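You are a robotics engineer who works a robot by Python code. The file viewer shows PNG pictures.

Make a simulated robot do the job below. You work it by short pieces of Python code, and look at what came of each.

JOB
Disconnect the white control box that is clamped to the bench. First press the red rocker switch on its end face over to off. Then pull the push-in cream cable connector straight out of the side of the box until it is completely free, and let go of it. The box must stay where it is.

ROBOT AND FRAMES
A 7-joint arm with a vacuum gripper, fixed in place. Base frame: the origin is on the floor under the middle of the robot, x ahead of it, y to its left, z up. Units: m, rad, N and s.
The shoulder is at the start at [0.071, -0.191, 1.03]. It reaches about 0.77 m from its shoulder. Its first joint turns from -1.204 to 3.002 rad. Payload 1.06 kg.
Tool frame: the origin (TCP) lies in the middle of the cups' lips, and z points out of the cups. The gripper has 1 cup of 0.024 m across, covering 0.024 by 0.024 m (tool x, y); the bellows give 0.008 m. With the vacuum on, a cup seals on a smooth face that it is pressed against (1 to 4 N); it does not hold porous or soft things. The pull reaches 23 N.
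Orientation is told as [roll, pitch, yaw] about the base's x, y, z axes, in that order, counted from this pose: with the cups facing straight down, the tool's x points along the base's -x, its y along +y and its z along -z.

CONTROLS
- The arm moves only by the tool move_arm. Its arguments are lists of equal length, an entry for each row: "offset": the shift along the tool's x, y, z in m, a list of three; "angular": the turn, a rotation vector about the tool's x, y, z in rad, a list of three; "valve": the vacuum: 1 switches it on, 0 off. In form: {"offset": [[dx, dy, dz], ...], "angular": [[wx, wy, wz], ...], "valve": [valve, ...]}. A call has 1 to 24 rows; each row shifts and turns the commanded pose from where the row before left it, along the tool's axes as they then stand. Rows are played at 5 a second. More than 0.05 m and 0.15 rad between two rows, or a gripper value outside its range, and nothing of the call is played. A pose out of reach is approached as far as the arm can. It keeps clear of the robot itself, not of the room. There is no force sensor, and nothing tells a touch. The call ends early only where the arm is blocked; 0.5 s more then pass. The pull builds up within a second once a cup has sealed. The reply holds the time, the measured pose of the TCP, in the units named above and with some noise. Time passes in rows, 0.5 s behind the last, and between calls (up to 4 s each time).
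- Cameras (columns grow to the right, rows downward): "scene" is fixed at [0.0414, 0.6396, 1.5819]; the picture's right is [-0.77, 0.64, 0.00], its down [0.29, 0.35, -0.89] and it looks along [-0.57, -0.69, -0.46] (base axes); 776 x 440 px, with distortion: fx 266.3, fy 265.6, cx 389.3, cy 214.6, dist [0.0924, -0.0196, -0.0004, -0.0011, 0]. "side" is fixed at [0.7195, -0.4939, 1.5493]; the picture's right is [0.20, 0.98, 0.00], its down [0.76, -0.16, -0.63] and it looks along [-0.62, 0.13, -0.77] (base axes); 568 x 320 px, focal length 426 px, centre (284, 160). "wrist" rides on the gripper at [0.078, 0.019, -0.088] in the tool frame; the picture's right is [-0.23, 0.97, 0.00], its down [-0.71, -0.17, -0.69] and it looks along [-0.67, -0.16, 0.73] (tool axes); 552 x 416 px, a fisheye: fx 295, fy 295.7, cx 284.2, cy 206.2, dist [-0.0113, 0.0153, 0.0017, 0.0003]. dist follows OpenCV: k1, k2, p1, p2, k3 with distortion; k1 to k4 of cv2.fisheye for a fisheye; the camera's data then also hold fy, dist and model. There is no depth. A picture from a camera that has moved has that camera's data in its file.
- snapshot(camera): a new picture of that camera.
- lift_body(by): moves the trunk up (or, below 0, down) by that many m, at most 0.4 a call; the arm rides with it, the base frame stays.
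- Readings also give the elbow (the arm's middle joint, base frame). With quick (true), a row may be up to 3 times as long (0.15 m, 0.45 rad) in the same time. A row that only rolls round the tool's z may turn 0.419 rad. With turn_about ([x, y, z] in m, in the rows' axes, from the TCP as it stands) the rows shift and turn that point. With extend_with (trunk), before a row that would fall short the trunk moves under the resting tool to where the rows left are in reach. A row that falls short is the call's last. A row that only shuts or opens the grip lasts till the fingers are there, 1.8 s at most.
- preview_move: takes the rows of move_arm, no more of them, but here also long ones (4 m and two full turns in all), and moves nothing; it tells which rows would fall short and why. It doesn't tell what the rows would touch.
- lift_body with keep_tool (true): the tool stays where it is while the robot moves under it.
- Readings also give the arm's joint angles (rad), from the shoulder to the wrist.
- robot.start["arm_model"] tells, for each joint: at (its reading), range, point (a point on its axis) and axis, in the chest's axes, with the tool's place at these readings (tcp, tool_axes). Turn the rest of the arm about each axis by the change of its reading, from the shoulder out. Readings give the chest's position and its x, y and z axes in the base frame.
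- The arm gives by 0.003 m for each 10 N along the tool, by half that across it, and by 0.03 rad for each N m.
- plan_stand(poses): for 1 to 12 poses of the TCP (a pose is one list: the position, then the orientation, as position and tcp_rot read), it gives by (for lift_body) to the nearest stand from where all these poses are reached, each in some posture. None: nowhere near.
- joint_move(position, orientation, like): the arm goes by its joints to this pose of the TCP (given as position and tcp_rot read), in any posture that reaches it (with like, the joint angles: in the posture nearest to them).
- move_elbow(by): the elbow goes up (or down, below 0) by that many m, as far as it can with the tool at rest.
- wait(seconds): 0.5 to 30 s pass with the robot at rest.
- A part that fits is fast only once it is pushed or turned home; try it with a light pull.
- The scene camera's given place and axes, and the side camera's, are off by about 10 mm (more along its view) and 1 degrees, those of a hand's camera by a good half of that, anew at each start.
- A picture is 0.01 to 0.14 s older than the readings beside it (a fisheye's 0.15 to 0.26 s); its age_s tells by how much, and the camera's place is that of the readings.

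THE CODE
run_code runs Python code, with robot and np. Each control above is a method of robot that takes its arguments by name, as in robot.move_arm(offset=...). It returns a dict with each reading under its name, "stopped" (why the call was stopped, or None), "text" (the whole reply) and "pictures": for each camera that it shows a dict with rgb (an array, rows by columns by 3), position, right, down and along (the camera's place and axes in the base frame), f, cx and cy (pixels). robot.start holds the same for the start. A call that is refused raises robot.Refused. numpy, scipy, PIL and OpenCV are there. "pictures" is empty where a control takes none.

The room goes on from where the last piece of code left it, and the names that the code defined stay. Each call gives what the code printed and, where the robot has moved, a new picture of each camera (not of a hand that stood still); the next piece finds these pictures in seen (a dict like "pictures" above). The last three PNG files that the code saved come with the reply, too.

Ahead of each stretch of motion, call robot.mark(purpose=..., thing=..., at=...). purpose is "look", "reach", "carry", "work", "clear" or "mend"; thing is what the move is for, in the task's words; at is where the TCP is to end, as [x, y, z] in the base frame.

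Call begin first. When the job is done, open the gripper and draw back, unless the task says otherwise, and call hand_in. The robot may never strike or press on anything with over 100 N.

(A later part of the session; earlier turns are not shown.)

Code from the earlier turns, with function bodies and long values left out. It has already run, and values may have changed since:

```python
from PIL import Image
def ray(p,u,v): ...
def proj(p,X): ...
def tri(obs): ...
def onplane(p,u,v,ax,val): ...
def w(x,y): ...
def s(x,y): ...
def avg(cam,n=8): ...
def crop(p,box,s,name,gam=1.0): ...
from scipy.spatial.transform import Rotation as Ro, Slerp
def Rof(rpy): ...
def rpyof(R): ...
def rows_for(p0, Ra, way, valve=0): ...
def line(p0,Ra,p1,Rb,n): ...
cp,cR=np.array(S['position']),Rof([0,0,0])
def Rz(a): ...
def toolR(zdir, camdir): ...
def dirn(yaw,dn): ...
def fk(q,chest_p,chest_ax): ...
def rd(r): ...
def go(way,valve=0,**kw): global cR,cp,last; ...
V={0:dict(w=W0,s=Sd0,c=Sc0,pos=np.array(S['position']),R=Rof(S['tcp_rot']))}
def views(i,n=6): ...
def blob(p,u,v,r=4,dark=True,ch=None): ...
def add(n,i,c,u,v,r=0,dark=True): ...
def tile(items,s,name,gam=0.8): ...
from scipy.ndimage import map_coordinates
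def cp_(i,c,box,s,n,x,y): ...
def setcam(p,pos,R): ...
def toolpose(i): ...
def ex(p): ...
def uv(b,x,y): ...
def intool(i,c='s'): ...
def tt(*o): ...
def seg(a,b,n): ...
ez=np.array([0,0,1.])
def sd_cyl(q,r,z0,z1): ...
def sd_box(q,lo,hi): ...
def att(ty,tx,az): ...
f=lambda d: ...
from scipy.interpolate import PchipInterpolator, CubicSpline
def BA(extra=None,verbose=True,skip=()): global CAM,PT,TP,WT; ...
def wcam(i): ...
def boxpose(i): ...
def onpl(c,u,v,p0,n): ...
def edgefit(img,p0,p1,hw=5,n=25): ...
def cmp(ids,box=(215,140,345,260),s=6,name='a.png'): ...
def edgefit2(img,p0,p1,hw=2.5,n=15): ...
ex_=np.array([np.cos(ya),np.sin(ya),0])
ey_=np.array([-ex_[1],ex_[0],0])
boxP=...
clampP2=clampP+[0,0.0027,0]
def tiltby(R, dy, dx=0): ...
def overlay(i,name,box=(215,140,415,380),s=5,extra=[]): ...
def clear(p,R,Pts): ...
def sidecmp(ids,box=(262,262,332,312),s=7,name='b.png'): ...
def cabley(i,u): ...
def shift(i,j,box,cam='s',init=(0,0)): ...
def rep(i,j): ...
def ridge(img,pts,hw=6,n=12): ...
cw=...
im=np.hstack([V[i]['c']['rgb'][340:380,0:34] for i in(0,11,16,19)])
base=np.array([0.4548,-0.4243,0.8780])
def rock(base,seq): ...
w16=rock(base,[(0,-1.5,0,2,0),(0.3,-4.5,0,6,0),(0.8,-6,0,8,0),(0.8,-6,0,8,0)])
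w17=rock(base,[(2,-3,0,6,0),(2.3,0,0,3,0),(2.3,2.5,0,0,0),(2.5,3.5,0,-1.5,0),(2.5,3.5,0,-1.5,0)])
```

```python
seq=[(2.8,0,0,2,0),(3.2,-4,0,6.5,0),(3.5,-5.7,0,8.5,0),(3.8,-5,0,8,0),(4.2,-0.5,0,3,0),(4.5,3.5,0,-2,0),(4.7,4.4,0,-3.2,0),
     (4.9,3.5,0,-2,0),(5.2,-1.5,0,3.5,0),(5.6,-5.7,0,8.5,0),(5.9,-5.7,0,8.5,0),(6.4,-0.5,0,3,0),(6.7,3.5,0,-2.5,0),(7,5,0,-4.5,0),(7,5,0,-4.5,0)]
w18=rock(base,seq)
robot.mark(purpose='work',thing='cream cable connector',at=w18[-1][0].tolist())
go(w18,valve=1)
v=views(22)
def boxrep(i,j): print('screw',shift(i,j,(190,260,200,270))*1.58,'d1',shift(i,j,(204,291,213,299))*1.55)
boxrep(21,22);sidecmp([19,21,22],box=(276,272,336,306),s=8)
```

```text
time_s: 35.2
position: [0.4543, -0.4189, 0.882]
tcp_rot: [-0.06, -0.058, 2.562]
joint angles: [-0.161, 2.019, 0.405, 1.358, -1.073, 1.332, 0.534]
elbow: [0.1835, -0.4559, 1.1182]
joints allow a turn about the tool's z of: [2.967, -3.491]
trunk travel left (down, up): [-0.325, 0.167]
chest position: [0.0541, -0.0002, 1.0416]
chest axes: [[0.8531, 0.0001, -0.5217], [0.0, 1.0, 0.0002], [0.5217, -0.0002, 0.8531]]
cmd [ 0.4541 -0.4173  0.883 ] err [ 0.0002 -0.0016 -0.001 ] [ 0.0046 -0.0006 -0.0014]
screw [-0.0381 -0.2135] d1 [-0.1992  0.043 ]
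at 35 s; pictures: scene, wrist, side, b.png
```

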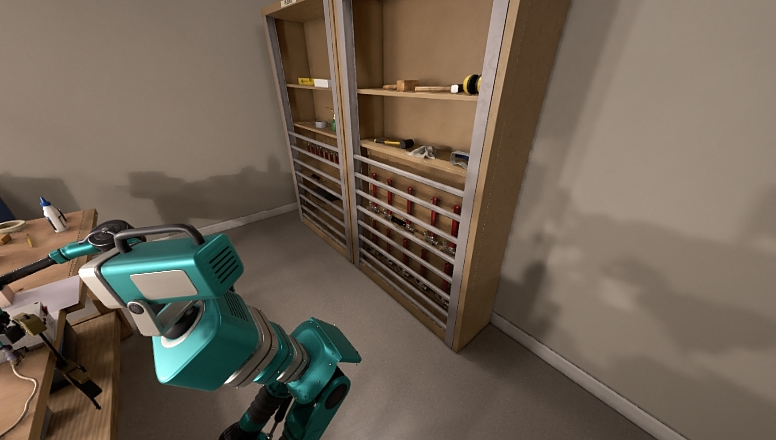

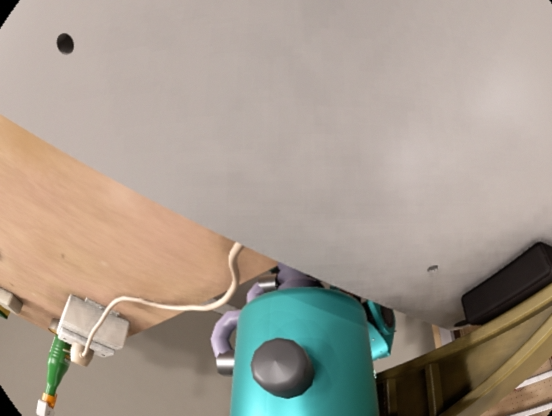

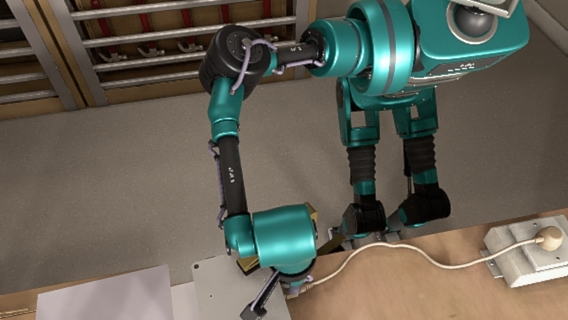

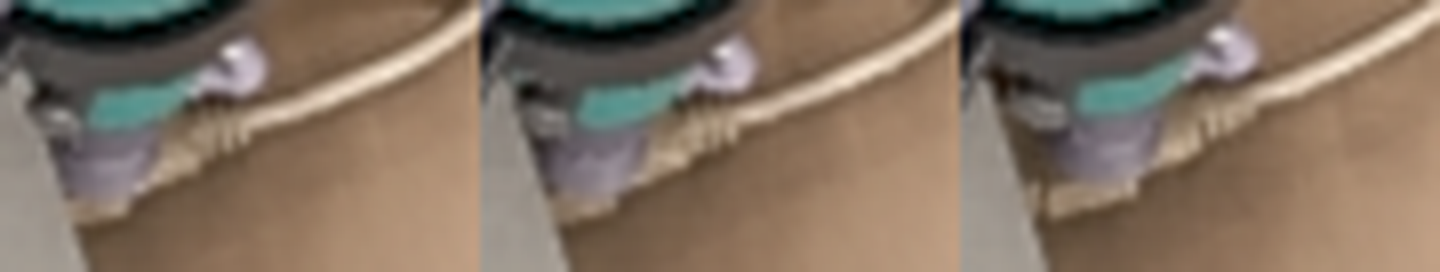

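```python
seq=[(8.5,2.5,0,-1.5,0),(9.5,-1.5,0,3.5,0),(10.5,-5,0,7.5,0),(11.3,-4.5,0,7,0),(12.2,-1,0,3,0),(13,1.5,0,-0.5,0),(13.3,1.5,0,-0.5,0)]
w19=rock(base,seq)
robot.mark(purpose='work',thing='cream cable connector',at=w19[-1][0].tolist())
go(w19,valve=1)
v=views(23)
boxrep(22,23);sidecmp([21,22,23],box=(276,272,336,306),s=8)
im=np.hstack([V[i]['c']['rgb'][340:385,0:36] for i in(0,22,23)]);Image.fromarray((255*(im/255.)**.6).astype(np.uint8)).resize((108*12,45*12),Image.LANCZOS).save('c.png')
```

```text
time_s: 36.8
position: [0.4536, -0.412, 0.8797]
tcp_rot: [-0.003, -0.01, 2.561]
joint angles: [-0.134, 2.046, 0.377, 1.419, -1.133, 1.299, 0.609]
elbow: [0.1866, -0.4564, 1.1255]
joints allow a turn about the tool's z of: [2.793, -3.665]
trunk travel left (down, up): [-0.325, 0.167]
chest position: [0.0538, 0.0, 1.0416]
chest axes: [[0.8532, 0.0, -0.5215], [0.0, 1.0, 0.0], [0.5215, 0.0, 0.8532]]
cmd [ 0.4535 -0.4111  0.8795] err [ 0.0001 -0.0009  0.0002] [ 0.0002 -0.0028  0.0008]
screw [ 0.0778 -0.0419] d1 [-0.0029  0.0188]
at 37 s; pictures: scene, wrist, side, b.png, c.png
```

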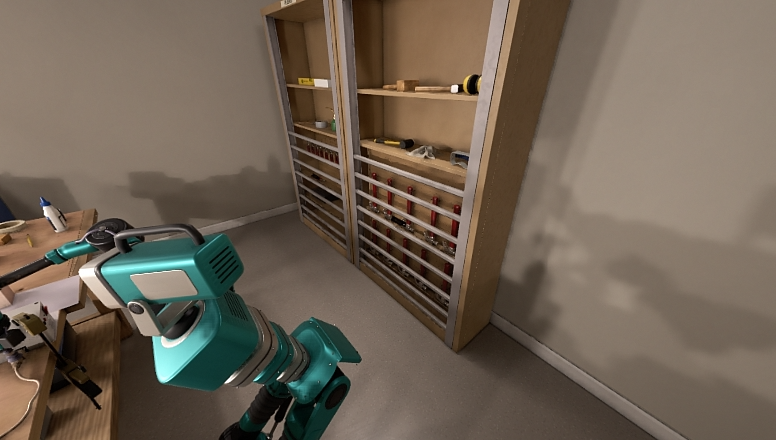

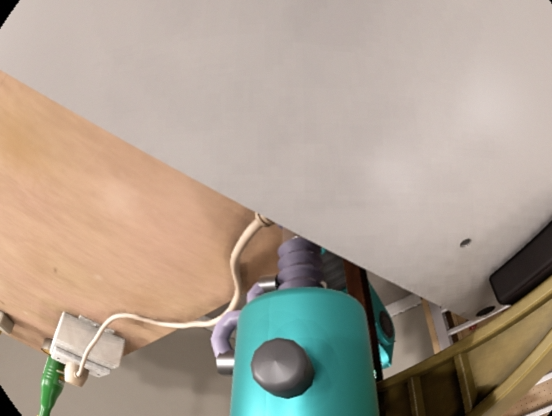

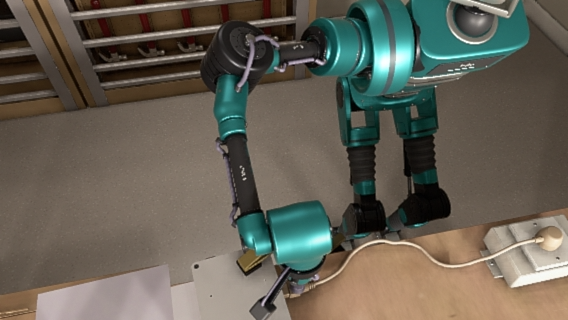

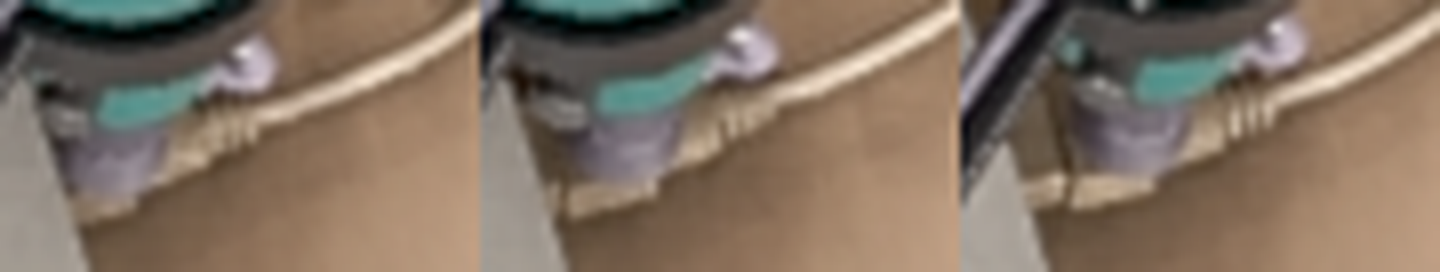

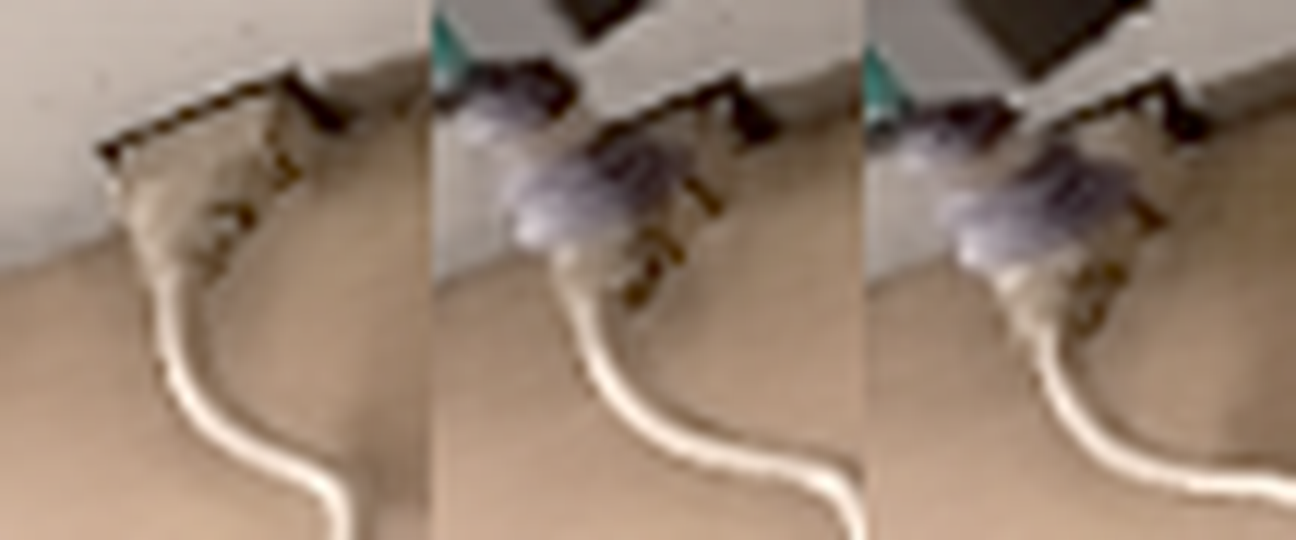

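```python
w20=rock(base,[(15.3,1,0,0,0),(17.3,0.5,0,0,0),(17.3,0.5,0,0,0)])
robot.mark(purpose='work',thing='cream cable connector',at=w20[-1][0].tolist())
go(w20,valve=1)
v=views(24)
boxrep(23,24);sidecmp([22,23,24],box=(276,272,336,306),s=8)
crop(v['w'],(200,170,360,310),6,'a.png',0.9)
```

```text
time_s: 37.7
position: [0.453, -0.4071, 0.8787]
tcp_rot: [0.003, -0.005, 2.562]
joint angles: [-0.134, 2.054, 0.375, 1.435, -1.14, 1.29, 0.63]
elbow: [0.1857, -0.4484, 1.1273]
joints allow a turn about the tool's z of: [2.793, -3.665]
trunk travel left (down, up): [-0.325, 0.167]
chest position: [0.0539, -0.0001, 1.0416]
chest axes: [[0.8532, 0.0, -0.5216], [0.0, 1.0, 0.0001], [0.5216, -0.0001, 0.8532]]
cmd [ 0.4531 -0.4071  0.8785] err [-0.0001 -0.      0.0002] [ 0.0011 -0.0029  0.0018]
screw [-0.0038 -0.0069] d1 [ 0.0114 -0.018 ]
at 38 s; pictures: scene, wrist, side, b.png, a.png
```

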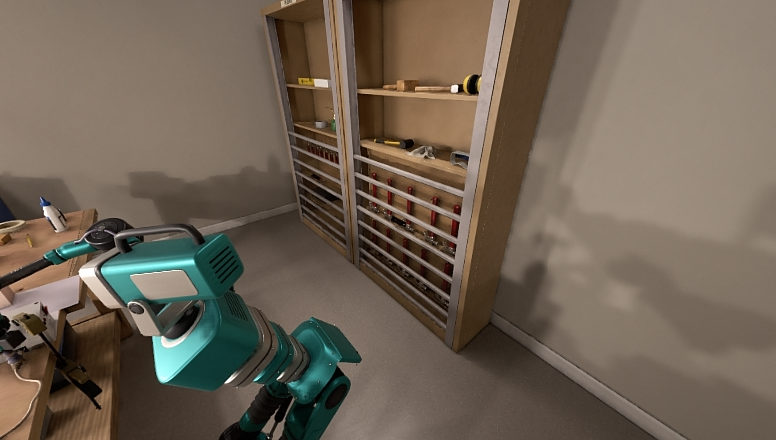

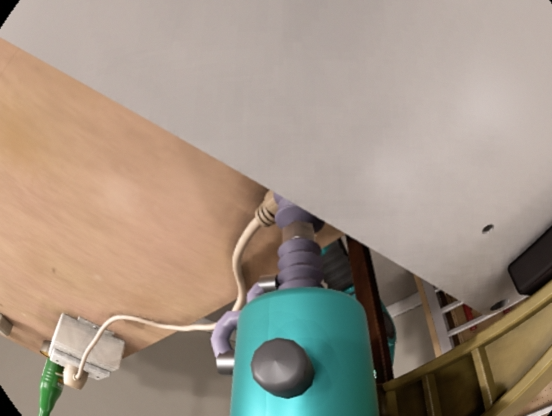

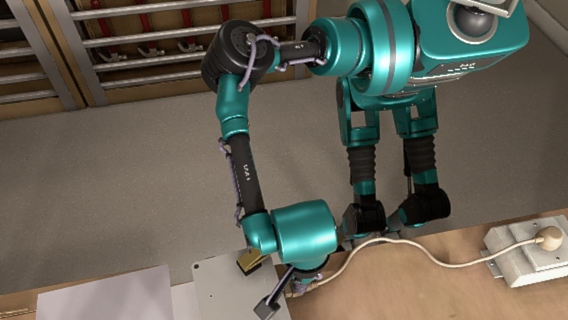

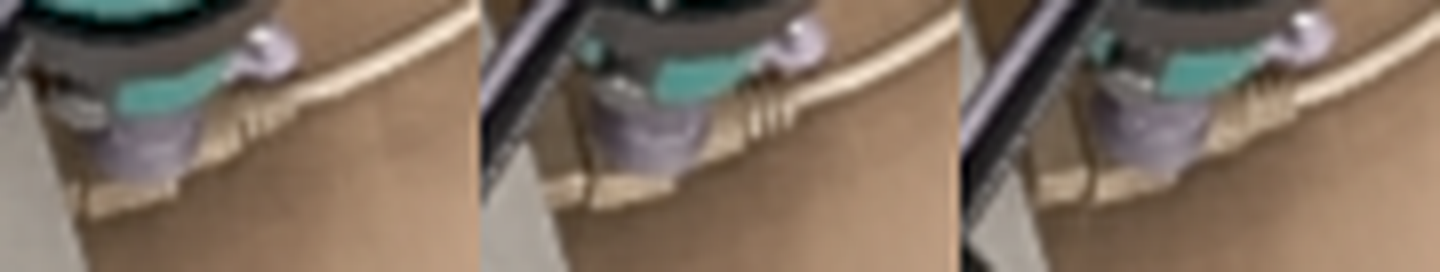

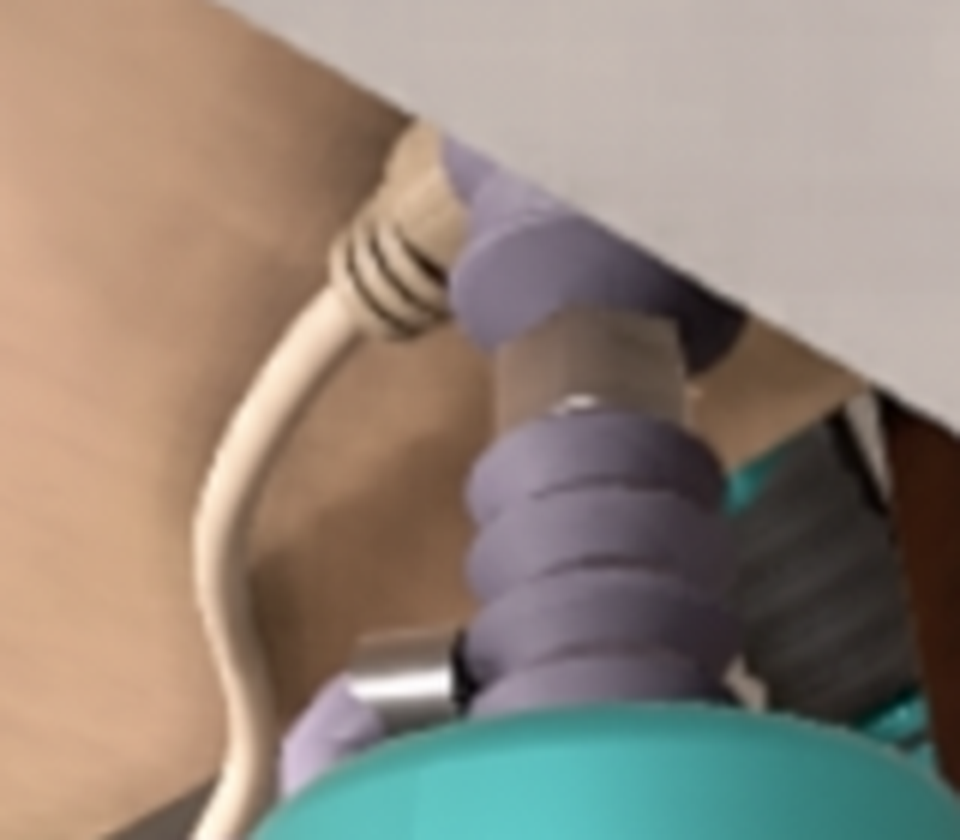

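```python
w21=rock(base,[(23,0.5,0,0,0),(30,0.5,1.5,0,0),(36,-0.5,5,0,0),(40,-2.5,10,0,0),(42,-5,13,0,0),(42.3,-6.8,14,0,0),(42.3,-6.8,14,0,0)])
robot.mark(purpose='carry',thing='cream cable connector',at=w21[-1][0].tolist())
go(w21,valve=1)
v=views(25,3)
q0=cp.copy()
w22=[(q0,cR),(q0,cR),(q0,cR),(q0+0.004*ez,cR),(q0+0.012*ez,att(2,0.5,-45)),(q0+0.022*ez,att(6,0.5,-40)),(q0+0.028*ez,att(12,0.5,-34))];w22+=[w22[-1]]
robot.mark(purpose='clear',thing='cream cable connector',at=w22[-1][0].tolist())
go(w22,valve=0)
v=views(26)
crop(V[25]['w'],(160,100,400,310),4,'a.png',0.9)
crop(v['w'],(160,60,440,310),4,'b.png',0.9)
print(boxpose(26))
```

```text
time_s: 39.1
position: [0.4644, -0.3818, 0.8756]
tcp_rot: [0.006, 0.002, 2.563]
joint angles: [-0.215, 2.105, 0.442, 1.449, -1.129, 1.26, 0.698]
elbow: [0.2044, -0.4428, 1.1329]
joints allow a turn about the tool's z of: [2.618, -3.665]
trunk travel left (down, up): [-0.325, 0.167]
chest position: [0.0531, 0.0003, 1.0414]
chest axes: [[0.8542, -0.0001, -0.5199], [0.0, 1.0, -0.0001], [0.5199, 0.0001, 0.8542]]
cmd [ 0.4646 -0.3808  0.8712] err [-0.0002 -0.001   0.0044] [-0.0053 -0.0071  0.0028]
Traceback (most recent call last):
  File "code57", line 9, in <module>
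    go(w22,valve=0)
    ~~^^^^^^^^^^^^^
  File "code7", line 6, in go
    r=robot.move_arm(**rows_for(cp,cR,way,valve),**kw)
Refused: row 7 steps farther than a row can; nothing moved
at 39 s; pictures: scene, wrist, side
```

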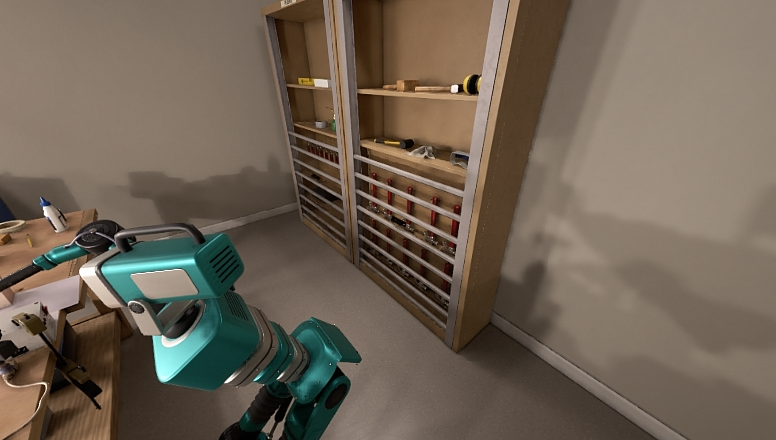

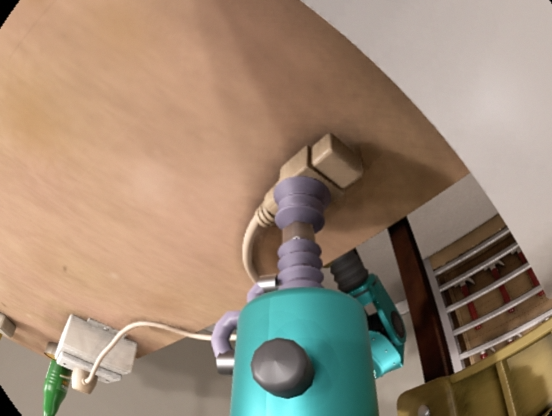

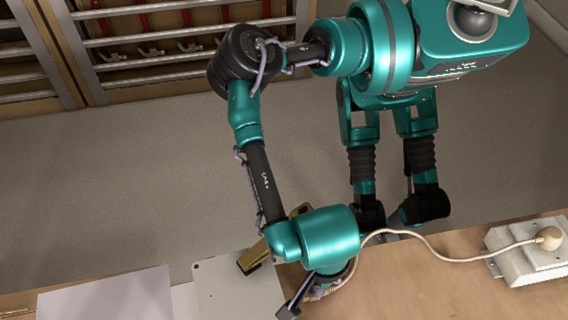

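```python
q0=cp.copy()
w22=[(q0,cR),(q0,cR),(q0,cR),(q0+0.005*ez,cR),(q0+0.013*ez,att(2,0.5,-45)),(q0+0.022*ez,att(7,0.5,-40)),(q0+0.028*ez,att(12,0.5,-35))];w22+=[w22[-1]]
robot.mark(purpose='clear',thing='cream cable connector',at=w22[-1][0].tolist())
go(w22,valve=0)
v=views(26)
crop(V[25]['w'],(160,100,400,310),4,'a.png',0.9)
crop(v['w'],(160,60,440,310),4,'b.png',0.9)
print(boxpose(26))
```

```text
time_s: 41.3
position: [0.4647, -0.3815, 0.9004]
tcp_rot: [0.194, 0.084, 2.79]
joint angles: [-0.133, 2.199, 0.415, 1.517, -1.265, 1.307, 0.623]
elbow: [0.2062, -0.428, 1.1595]
joints allow a turn about the tool's z of: [2.618, -3.665]
trunk travel left (down, up): [-0.325, 0.167]
chest position: [0.0538, -0.001, 1.0412]
chest axes: [[0.8539, 0.0001, -0.5205], [0.0, 1.0, 0.0001], [0.5205, -0.0001, 0.8539]]
cmd [ 0.4646 -0.3808  0.8992] err [ 0.0001 -0.0007  0.0012] [-0.0017  0.0012  0.0013]
(np.float64(5.092613712498122), array([[ 3.0265,  2.6336],
       [ 2.4933,  4.4326],
       [-7.6007, -2.8027]]))
at 41 s; pictures: scene, wrist, side, a.png, b.png
```

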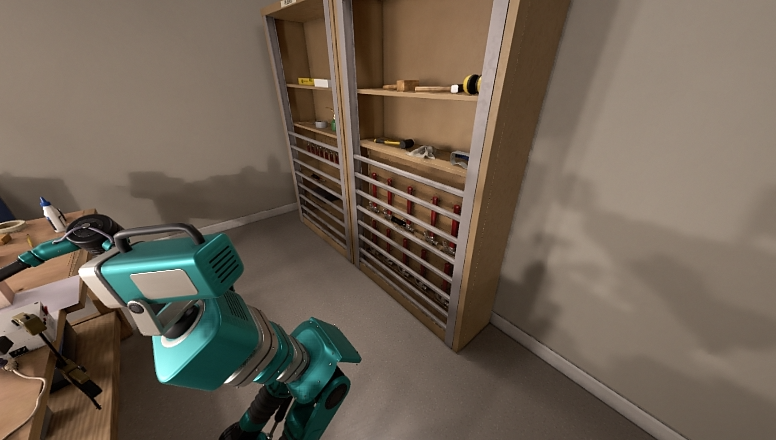

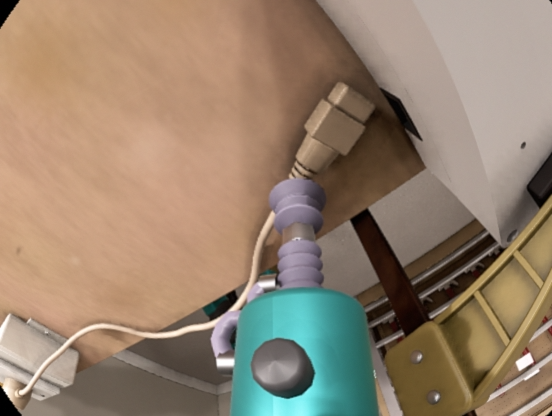

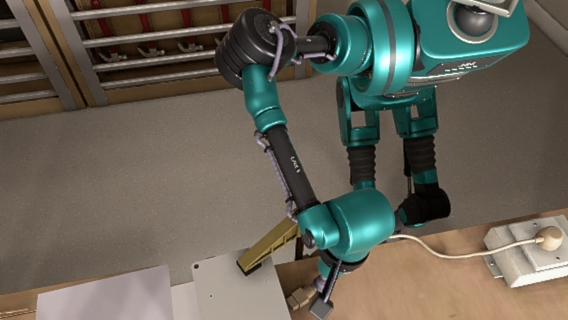

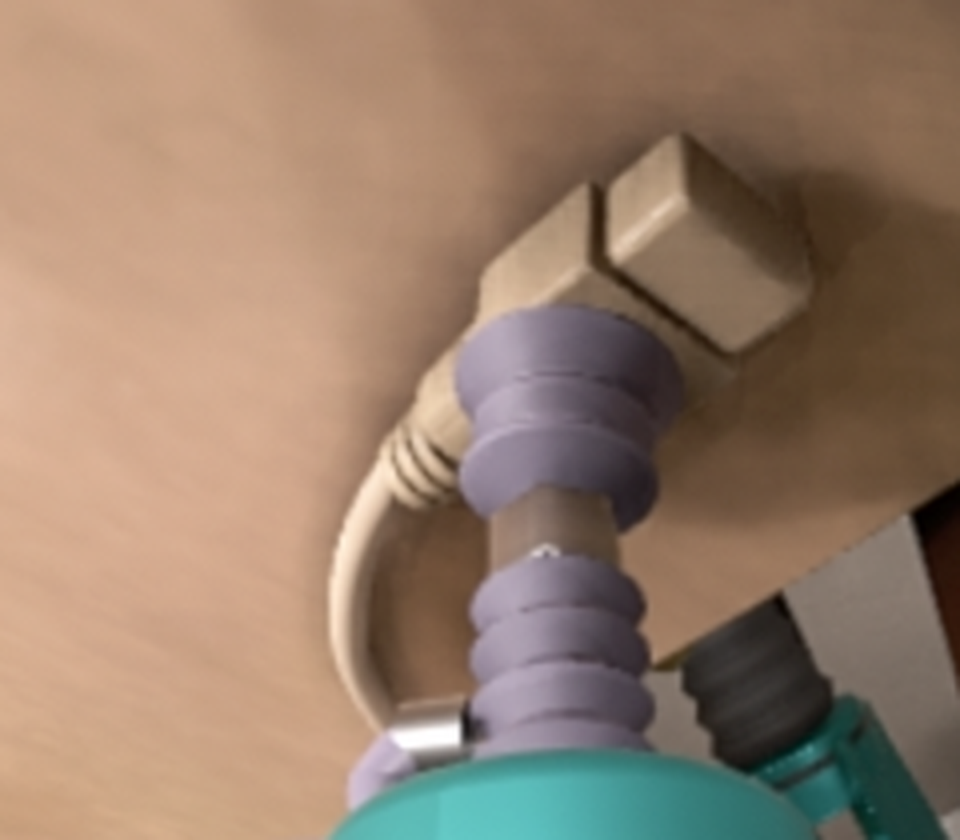

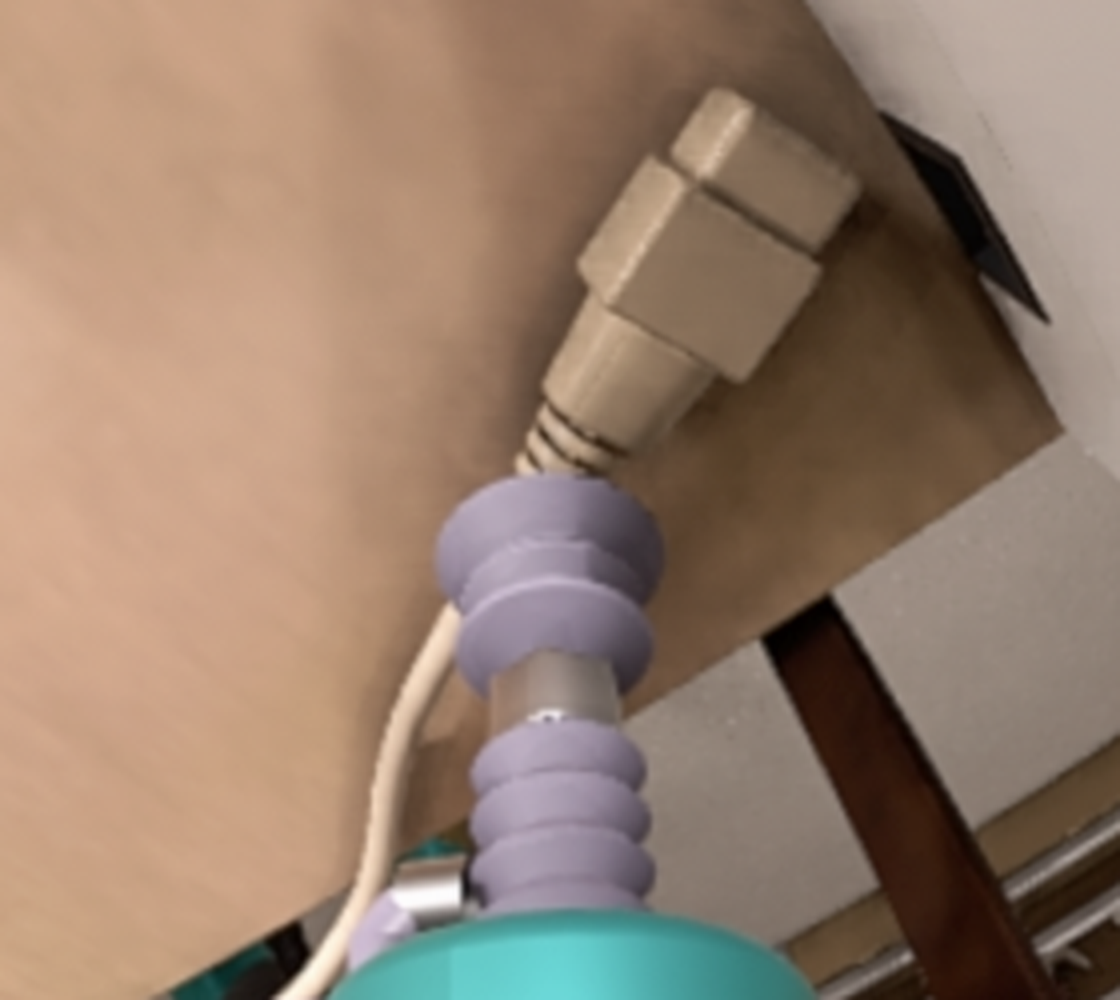

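```python
c=wcam(26);B26=((160,60),4)
bz=[onplane(c,*uv(B26,*q),2,0.8801) for q in((962,158),(1052,325))];print('bezel',bz)
nose=[onplane(c,*uv(B26,*q),2,0.8715) for q in((748,100),(863,186))];print('nose',nose)
foot=[onplane(c,*uv(B26,*q),2,0.858) for q in((805,0),(1062,432))];print('foot',foot)
t=foot[0]-foot[1];t/=np.linalg.norm(t);nrm=np.array([-t[1],t[0],0]);print(np.degrees(np.arctan2(t[1],t[0])),[(p-foot[1])@nrm for p in nose])
def boxpose2(i,g):
    c=CAM[0,'s'];A=[];B=[]
    for (q,r),dq in zip((((194,264.5),3),((207.4,294.5),2),((261.3,281.3),2)),g):
        A.append(onplane(c,*blob(V[0]['s'],*q,r),2,.937)[:2]);B.append(onplane(c,*blob(V[i]['s'],q[0]+dq[0],q[1]+dq[1],r),2,.937)[:2])
    A,B=np.array(A),np.array(B);a,b=A-A.mean(0),B-B.mean(0)
    th=np.arctan2((a[:,0]*b[:,1]-a[:,1]*b[:,0]).sum(),(a*b).sum());Rr=Rz(th)[:2,:2]
    mv=lambda p:(Rr@(np.array(p)-A.mean(0))+B.mean(0)-p)*1000
    return np.degrees(th),(B-A)*1000,'centre',mv([0.494,-0.509]),'far corner',mv([0.587,-0.564])
print(boxpose2(26,[(2,1),(3,1),(2.5,-1)]))
im=np.hstack([V[i]['s']['rgb'][240:320,180:320] for i in(0,26)]);Image.fromarray(im).resize((280*5,80*5),Image.LANCZOS).save('b.png')
```

```text
bezel [array([ 0.468 , -0.4472,  0.8801]), array([ 0.4392, -0.4499,  0.8801])]
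nose [array([ 0.4854, -0.4289,  0.8715]), array([ 0.4674, -0.4364,  0.8715])]
foot [array([ 0.4874, -0.4449,  0.858 ]), array([ 0.401 , -0.4533,  0.858 ])]
5.514150768387626 [np.float64(0.016179528020170177), np.float64(0.0104244339395443)]
(np.float64(2.6466433260093107), array([[ 3.0265,  2.6336],
       [ 2.4933,  4.4326],
       [-1.3586,  5.728 ]]), 'centre', array([0.3599, 6.4482]), 'far corner', array([ 2.8004, 10.8012]))
at 41 s; pictures: b.png
```

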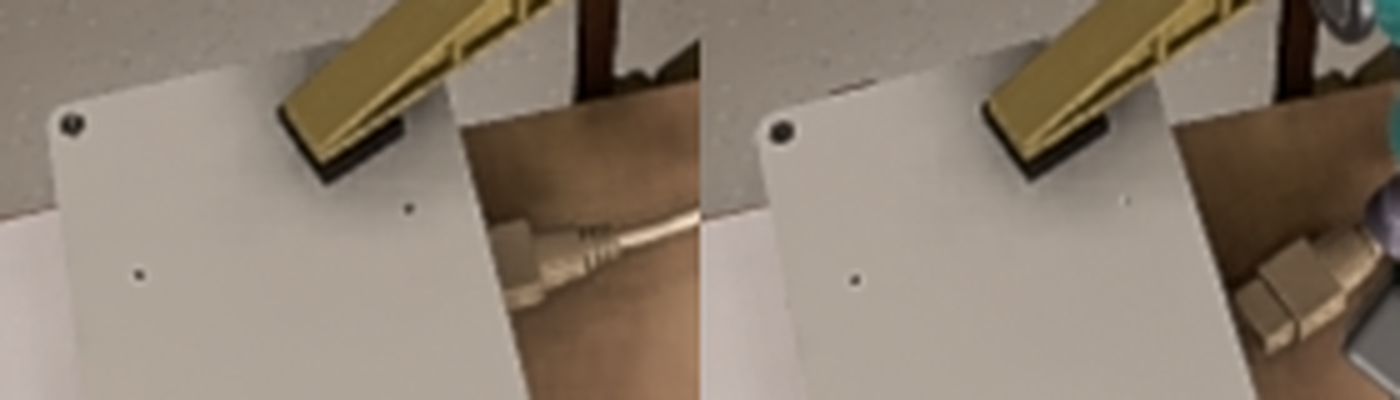

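```python
Rp=att(34,3,-33);zp=Rp[:,2]
lead=-ey_-zp*(-ey_@zp);lead/=np.linalg.norm(lead)
wallpt=np.array([0.461,-0.4470,0.903])
touch=wallpt-0.012*lead
print(touch,lead)
sl=Slerp([0,1],Ro.from_matrix([cR,Rp]))
near=touch+0.006*ey_
w23=[(cp+(near-cp)*t,sl(s_).as_matrix()) for t,s_ in((0.25,0.27),(0.55,0.54),(0.82,0.8),(1,1))]+[(touch+d_*ey_+0.0*ez,Rp) for d_ in(0.001,-0.003,-0.006,-0.009,-0.009)]
for p,R in w23[:5]: print(p,f(clear(p,R,boxP)),'|',f(clear(p,R,clampP2)),np.linalg.norm(clampP2-(p-0.183*R[:,2]),axis=1).min())
p=touch-0.015*ey_;print(f(clear(p,Rp,clampP2)),np.linalg.norm(clampP2-(p-0.183*zp),axis=1).min())
print(robot.preview_move(**rows_for(cp,cR,w23))['text'])
```

```text
[ 0.4597 -0.4371  0.8963] [ 0.11   -0.8226  0.5579]
[ 0.4632 -0.3934  0.8985]  |  0.11309499403225831
[ 0.4616 -0.4085  0.8976]  |  0.10763441743957607
[ 0.4601 -0.4221  0.8968]  |  0.10145766619866539
[ 0.4591 -0.4312  0.8963] cup:6 stem:9 | valve:11 0.0966961448492704
[ 0.4596 -0.4361  0.8963] cup:1 stem:4 | valve:10 0.0949554435613511
valve:4 0.09060514841250622
every row is in reach
at 41 s; pictures: scene, wrist, side
```

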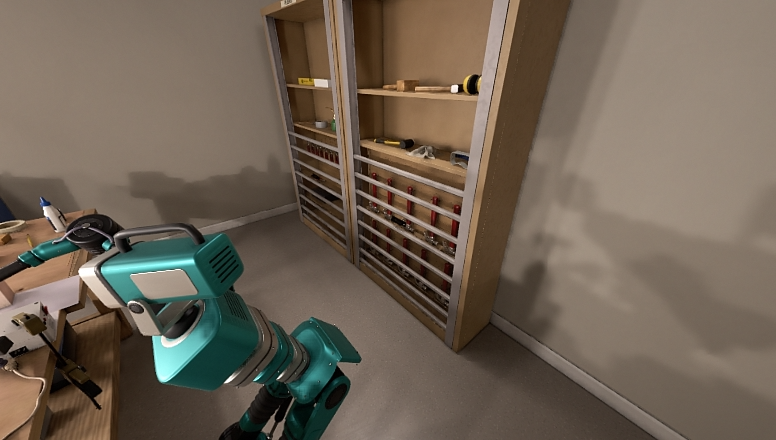

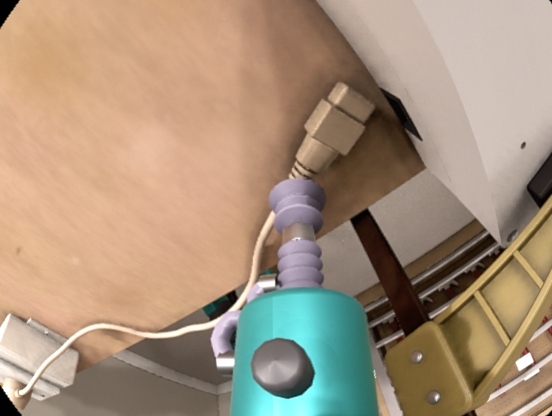

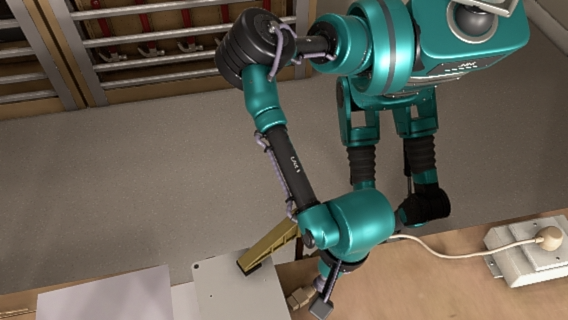

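```python
w23=[(p+0.002*ex_,R) for p,R in w23]
robot.mark(purpose='mend',thing='white control box',at=w23[-1][0].tolist())
go(w23,valve=0)
v=views(27)
def boxnow(i):
    c=CAM[0,'s'];out=[]
    for b,q in(((190,260,200,270),(194,264.6)),((203,290,212,299),(207.4,294.5))):
        best=None
        for ini in((0,0),(1,0.5),(2,1)):
            s_=shift(0,i,b,init=ini);best=s_ if best is None else (best+s_)/2
        out.append(((onplane(c,*(q+best),2,.937)-onplane(c,*q,2,.937))*1000)[:2])
    E_=edgefit(V[i]['s']['rgb'],(191.5,272),(197.5,317),4.5);X=np.array([onplane(c,*q,2,.937) for q in E_]);k=np.polyfit(X[:,0]-0.457,X[:,1],1)
    print(i,'screw',out[0],'d1',out[1],'far wall %.2f deg, %.1f mm'%(np.degrees(k[0]),k[1]*1000))
for i in(7,26,27): boxnow(i)
crop(v['w'],(200,60,440,300),4,'a.png',0.9)
```

```text
time_s: 43.3
position: [0.4637, -0.4435, 0.8959]
tcp_rot: [0.571, 0.152, 2.938]
joint angles: [-0.119, 2.309, 0.279, 1.529, -1.536, 1.299, 0.632]
elbow: [0.2242, -0.4051, 1.1763]
joints allow a turn about the tool's z of: [2.443, -3.491]
trunk travel left (down, up): [-0.325, 0.167]
chest position: [0.0526, 0.001, 1.0417]
chest axes: [[0.8538, -0.0004, -0.5207], [0.0, 1.0, -0.0007], [0.5207, 0.0007, 0.8538]]
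cmd [ 0.4625 -0.4459  0.8963] err [ 0.0012  0.0024 -0.0004] [ 0.0061 -0.0016  0.0051]
7 screw [ 0.1373 -0.0233] d1 [-0.0025  0.0212] far wall 3.42 deg, -572.7 mm
26 screw [3.0247 2.6493] d1 [2.5838 2.3388] far wall 6.79 deg, -568.8 mm
27 screw [3.3538 1.5941] d1 [2.5319 3.6165] far wall 5.73 deg, -569.3 mm
at 43 s; pictures: scene, wrist, side, a.png
```

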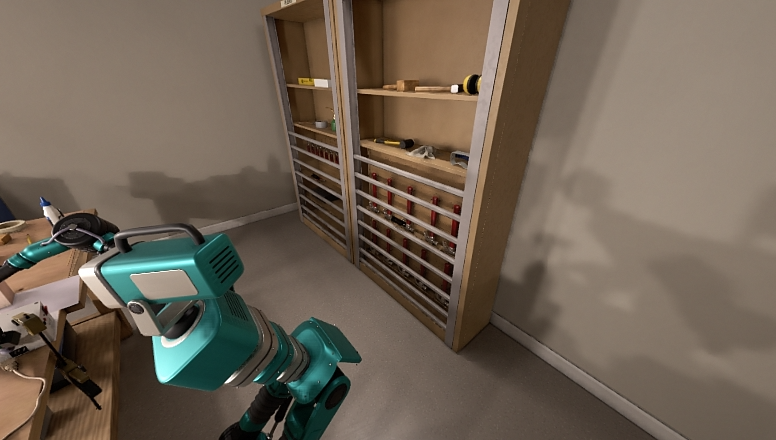

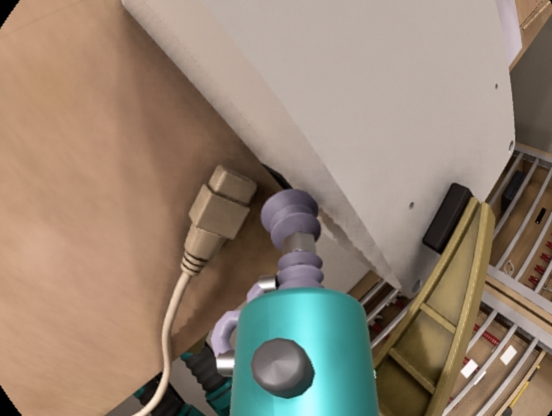

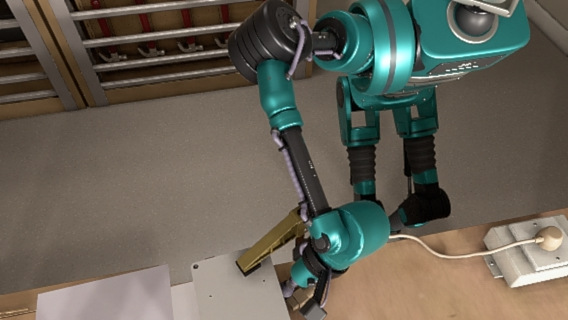

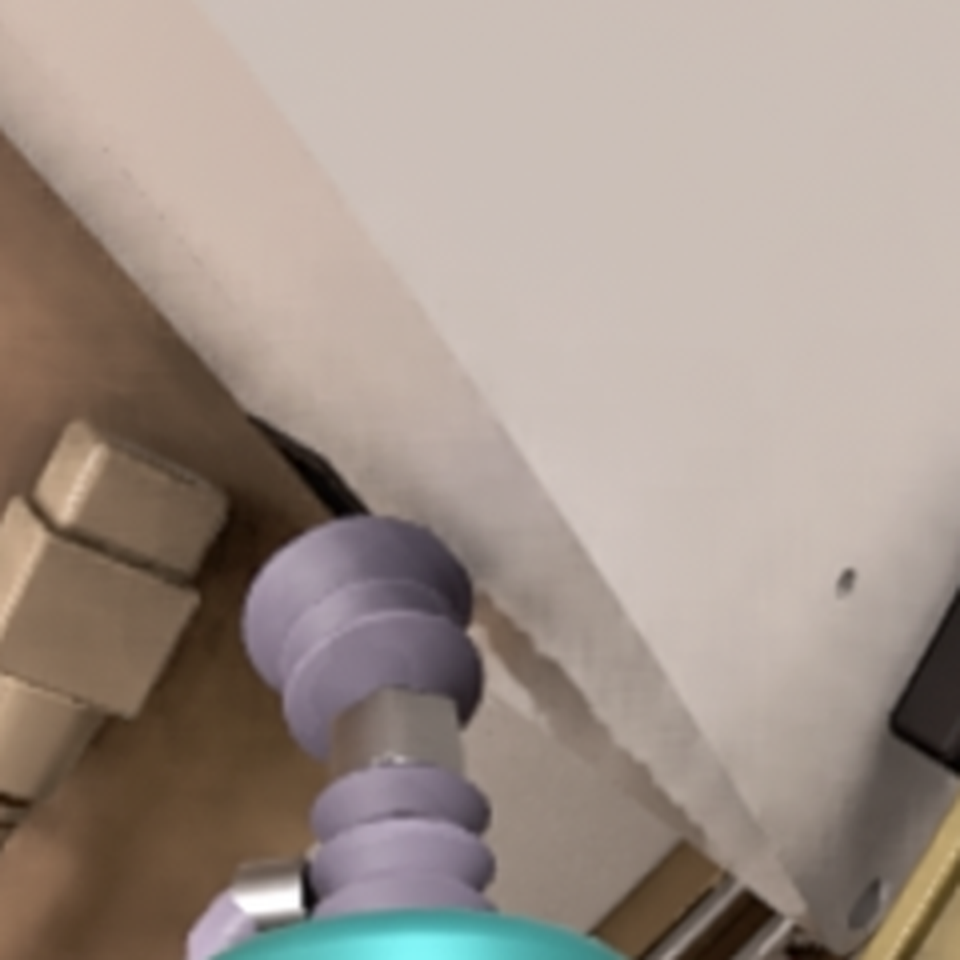

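```python
q0=cp.copy()
w24=[(q0-d_*ey_,Rp) for d_ in(0.002,0.004,0.006,0.006)]
robot.mark(purpose='mend',thing='white control box',at=w24[-1][0].tolist())
go(w24,valve=0)
v=views(28)
def boxnow(i):
    c=CAM[0,'s'];out=[]
    for q,r in(((194,264.6),3),((207.4,294.5),2)):
        g=V[i]['s']['rgb'].astype(float).mean(2);x0,y0=int(q[0])-3,int(q[1])-3;sub=g[y0+1:y0+8,x0+2:x0+9];k=np.unravel_index(np.argmin(sub),sub.shape)
        b=blob(V[i]['s'],x0+2+k[1],y0+1+k[0],r);a=blob(V[0]['s'],*q,r)
        out.append(((onplane(c,*b,2,.937)-onplane(c,*a,2,.937))*1000)[:2])
    E_=edgefit(V[i]['s']['rgb'],(191.5,272),(197.5,317),4.5);X=np.array([onplane(c,*q,2,.937) for q in E_]);k=np.polyfit(X[:,0]-0.457,X[:,1],1)
    print(i,'screw',out[0],'d1',out[1],'far wall %.2f deg, %.1f mm'%(np.degrees(k[0]),k[1]*1000))
for i in(7,26,27,28): boxnow(i)
im=np.hstack([V[i]['s']['rgb'][240:320,180:320] for i in(0,28)]);Image.fromarray(im).resize((280*5,80*5),Image.LANCZOS).save('b.png')
```

```text
time_s: 44.2
position: [0.4658, -0.4464, 0.8974]
tcp_rot: [0.571, 0.152, 2.939]
joint angles: [-0.12, 2.304, 0.276, 1.517, -1.536, 1.293, 0.618]
elbow: [0.218, -0.4104, 1.1776]
joints allow a turn about the tool's z of: [2.443, -3.491]
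trunk travel left (down, up): [-0.325, 0.167]
chest position: [0.053, 0.0012, 1.0417]
chest axes: [[0.8536, -0.0005, -0.5209], [0.0, 1.0, -0.001], [0.5209, 0.0008, 0.8536]]
cmd [ 0.4631 -0.4519  0.8963] err [0.0027 0.0055 0.0011] [ 0.0061 -0.0016  0.0061]
7 screw [ 0.0519 -0.088 ] d1 [0.0201 0.044 ] far wall 3.42 deg, -572.7 mm
26 screw [3.0265 2.6336] d1 [2.4933 4.4326] far wall 6.79 deg, -568.8 mm
27 screw [3.5253 1.3689] d1 [2.7059 3.7527] far wall 5.73 deg, -569.3 mm
28 screw [ 0.9847 -0.2353] d1 [1.2839 0.0576] far wall 4.22 deg, -572.0 mm
at 44 s; pictures: scene, wrist, side, b.png
```

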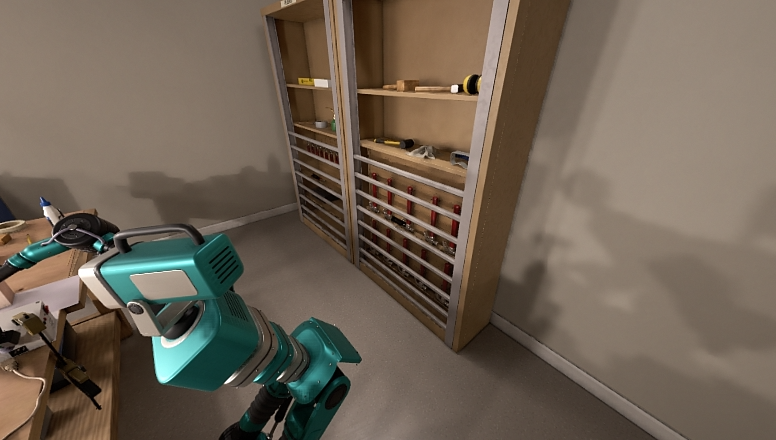

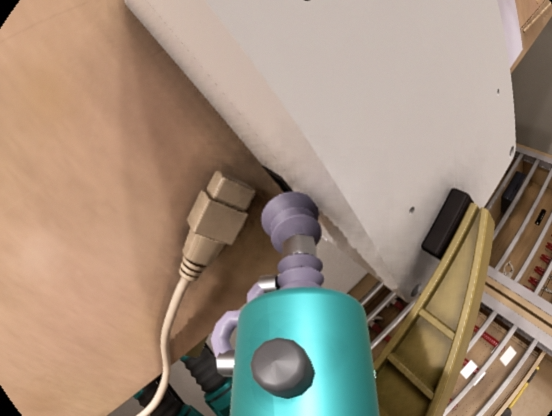

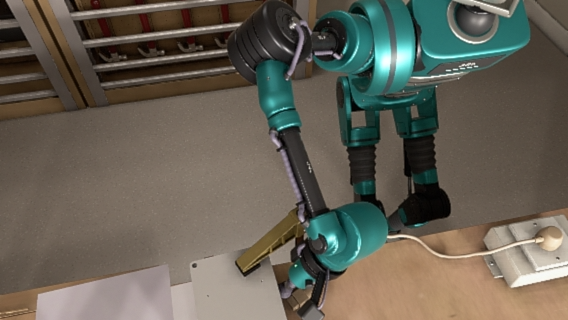

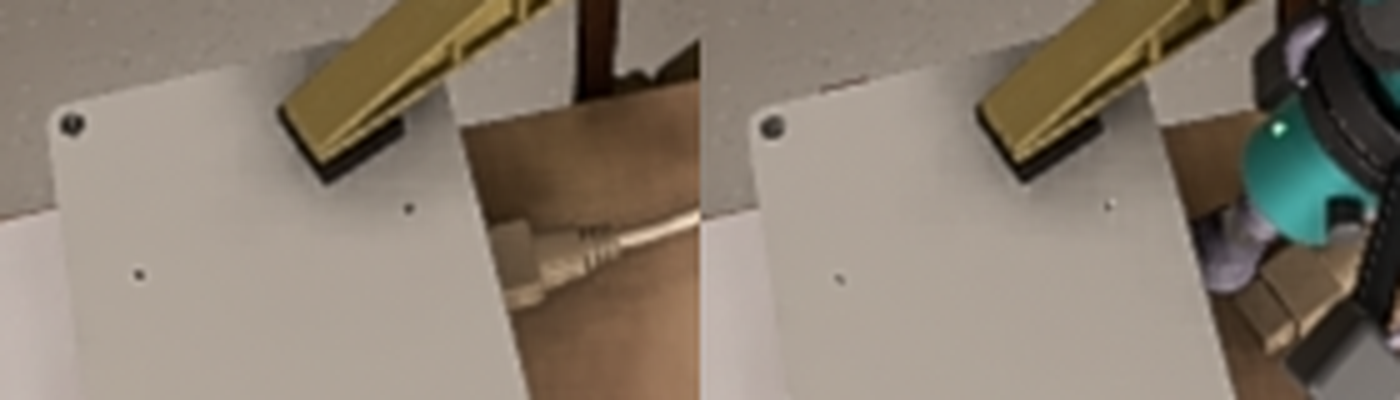

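```python
q0=cp.copy()
pts=[q0+0.008*ey_+0.001*ez,q0+0.02*ey_+0.012*ez+0.003*ex_,q0+0.036*ey_+0.036*ez+0.008*ex_,q0+0.052*ey_+0.068*ez+0.013*ex_,q0+0.064*ey_+0.100*ez+0.016*ex_,q0+0.069*ey_+0.118*ez+0.017*ex_]
w25=[(p,Rp) for p in pts];w25+=[w25[-1]]
for p,R in w25: print(f(clear(p,R,clampP2)),end=' | ')
robot.mark(purpose='clear',thing='white control box',at=pts[-1].tolist())
go(w25,valve=0)
v=views(29)
boxnow(29)
im=np.hstack([V[i]['s']['rgb'][240:320,180:330] for i in(0,29)]);Image.fromarray(im).resize((300*5,80*5),Image.LANCZOS).save('b.png')
im=np.hstack([V[i]['c']['rgb'][290:400,0:70] for i in(0,29)]);Image.fromarray((255*(im/255.)**.7).astype(np.uint8)).resize((140*9,110*9),Image.LANCZOS).save('c.png')
crop(v['w'],(200,40,440,240),5,'a.png',0.9)
```

```text
valve:9 |  |  |  |  |  |  | time_s: 45.8
position: [0.4741, -0.3813, 1.014]
tcp_rot: [0.57, 0.152, 2.938]
joint angles: [-0.017, 2.391, 0.524, 1.464, -1.447, 1.627, 0.56]
elbow: [0.2183, -0.3864, 1.2119]
joints allow a turn about the tool's z of: [2.443, -3.491]
trunk travel left (down, up): [-0.325, 0.167]
chest position: [0.0537, -0.0015, 1.0394]
chest axes: [[0.8532, -0.0001, -0.5216], [0.0, 1.0, -0.0001], [0.5216, 0.0001, 0.8532]]
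cmd [ 0.4733 -0.3815  1.0143] err [ 0.0008  0.0002 -0.0003] [ 0.0071 -0.0018  0.0053]
29 screw [ 0.2678 -0.0585] d1 [0.2964 0.5114] far wall 3.72 deg, -572.2 mm
at 46 s; pictures: scene, wrist, side, b.png, c.png, a.png
```

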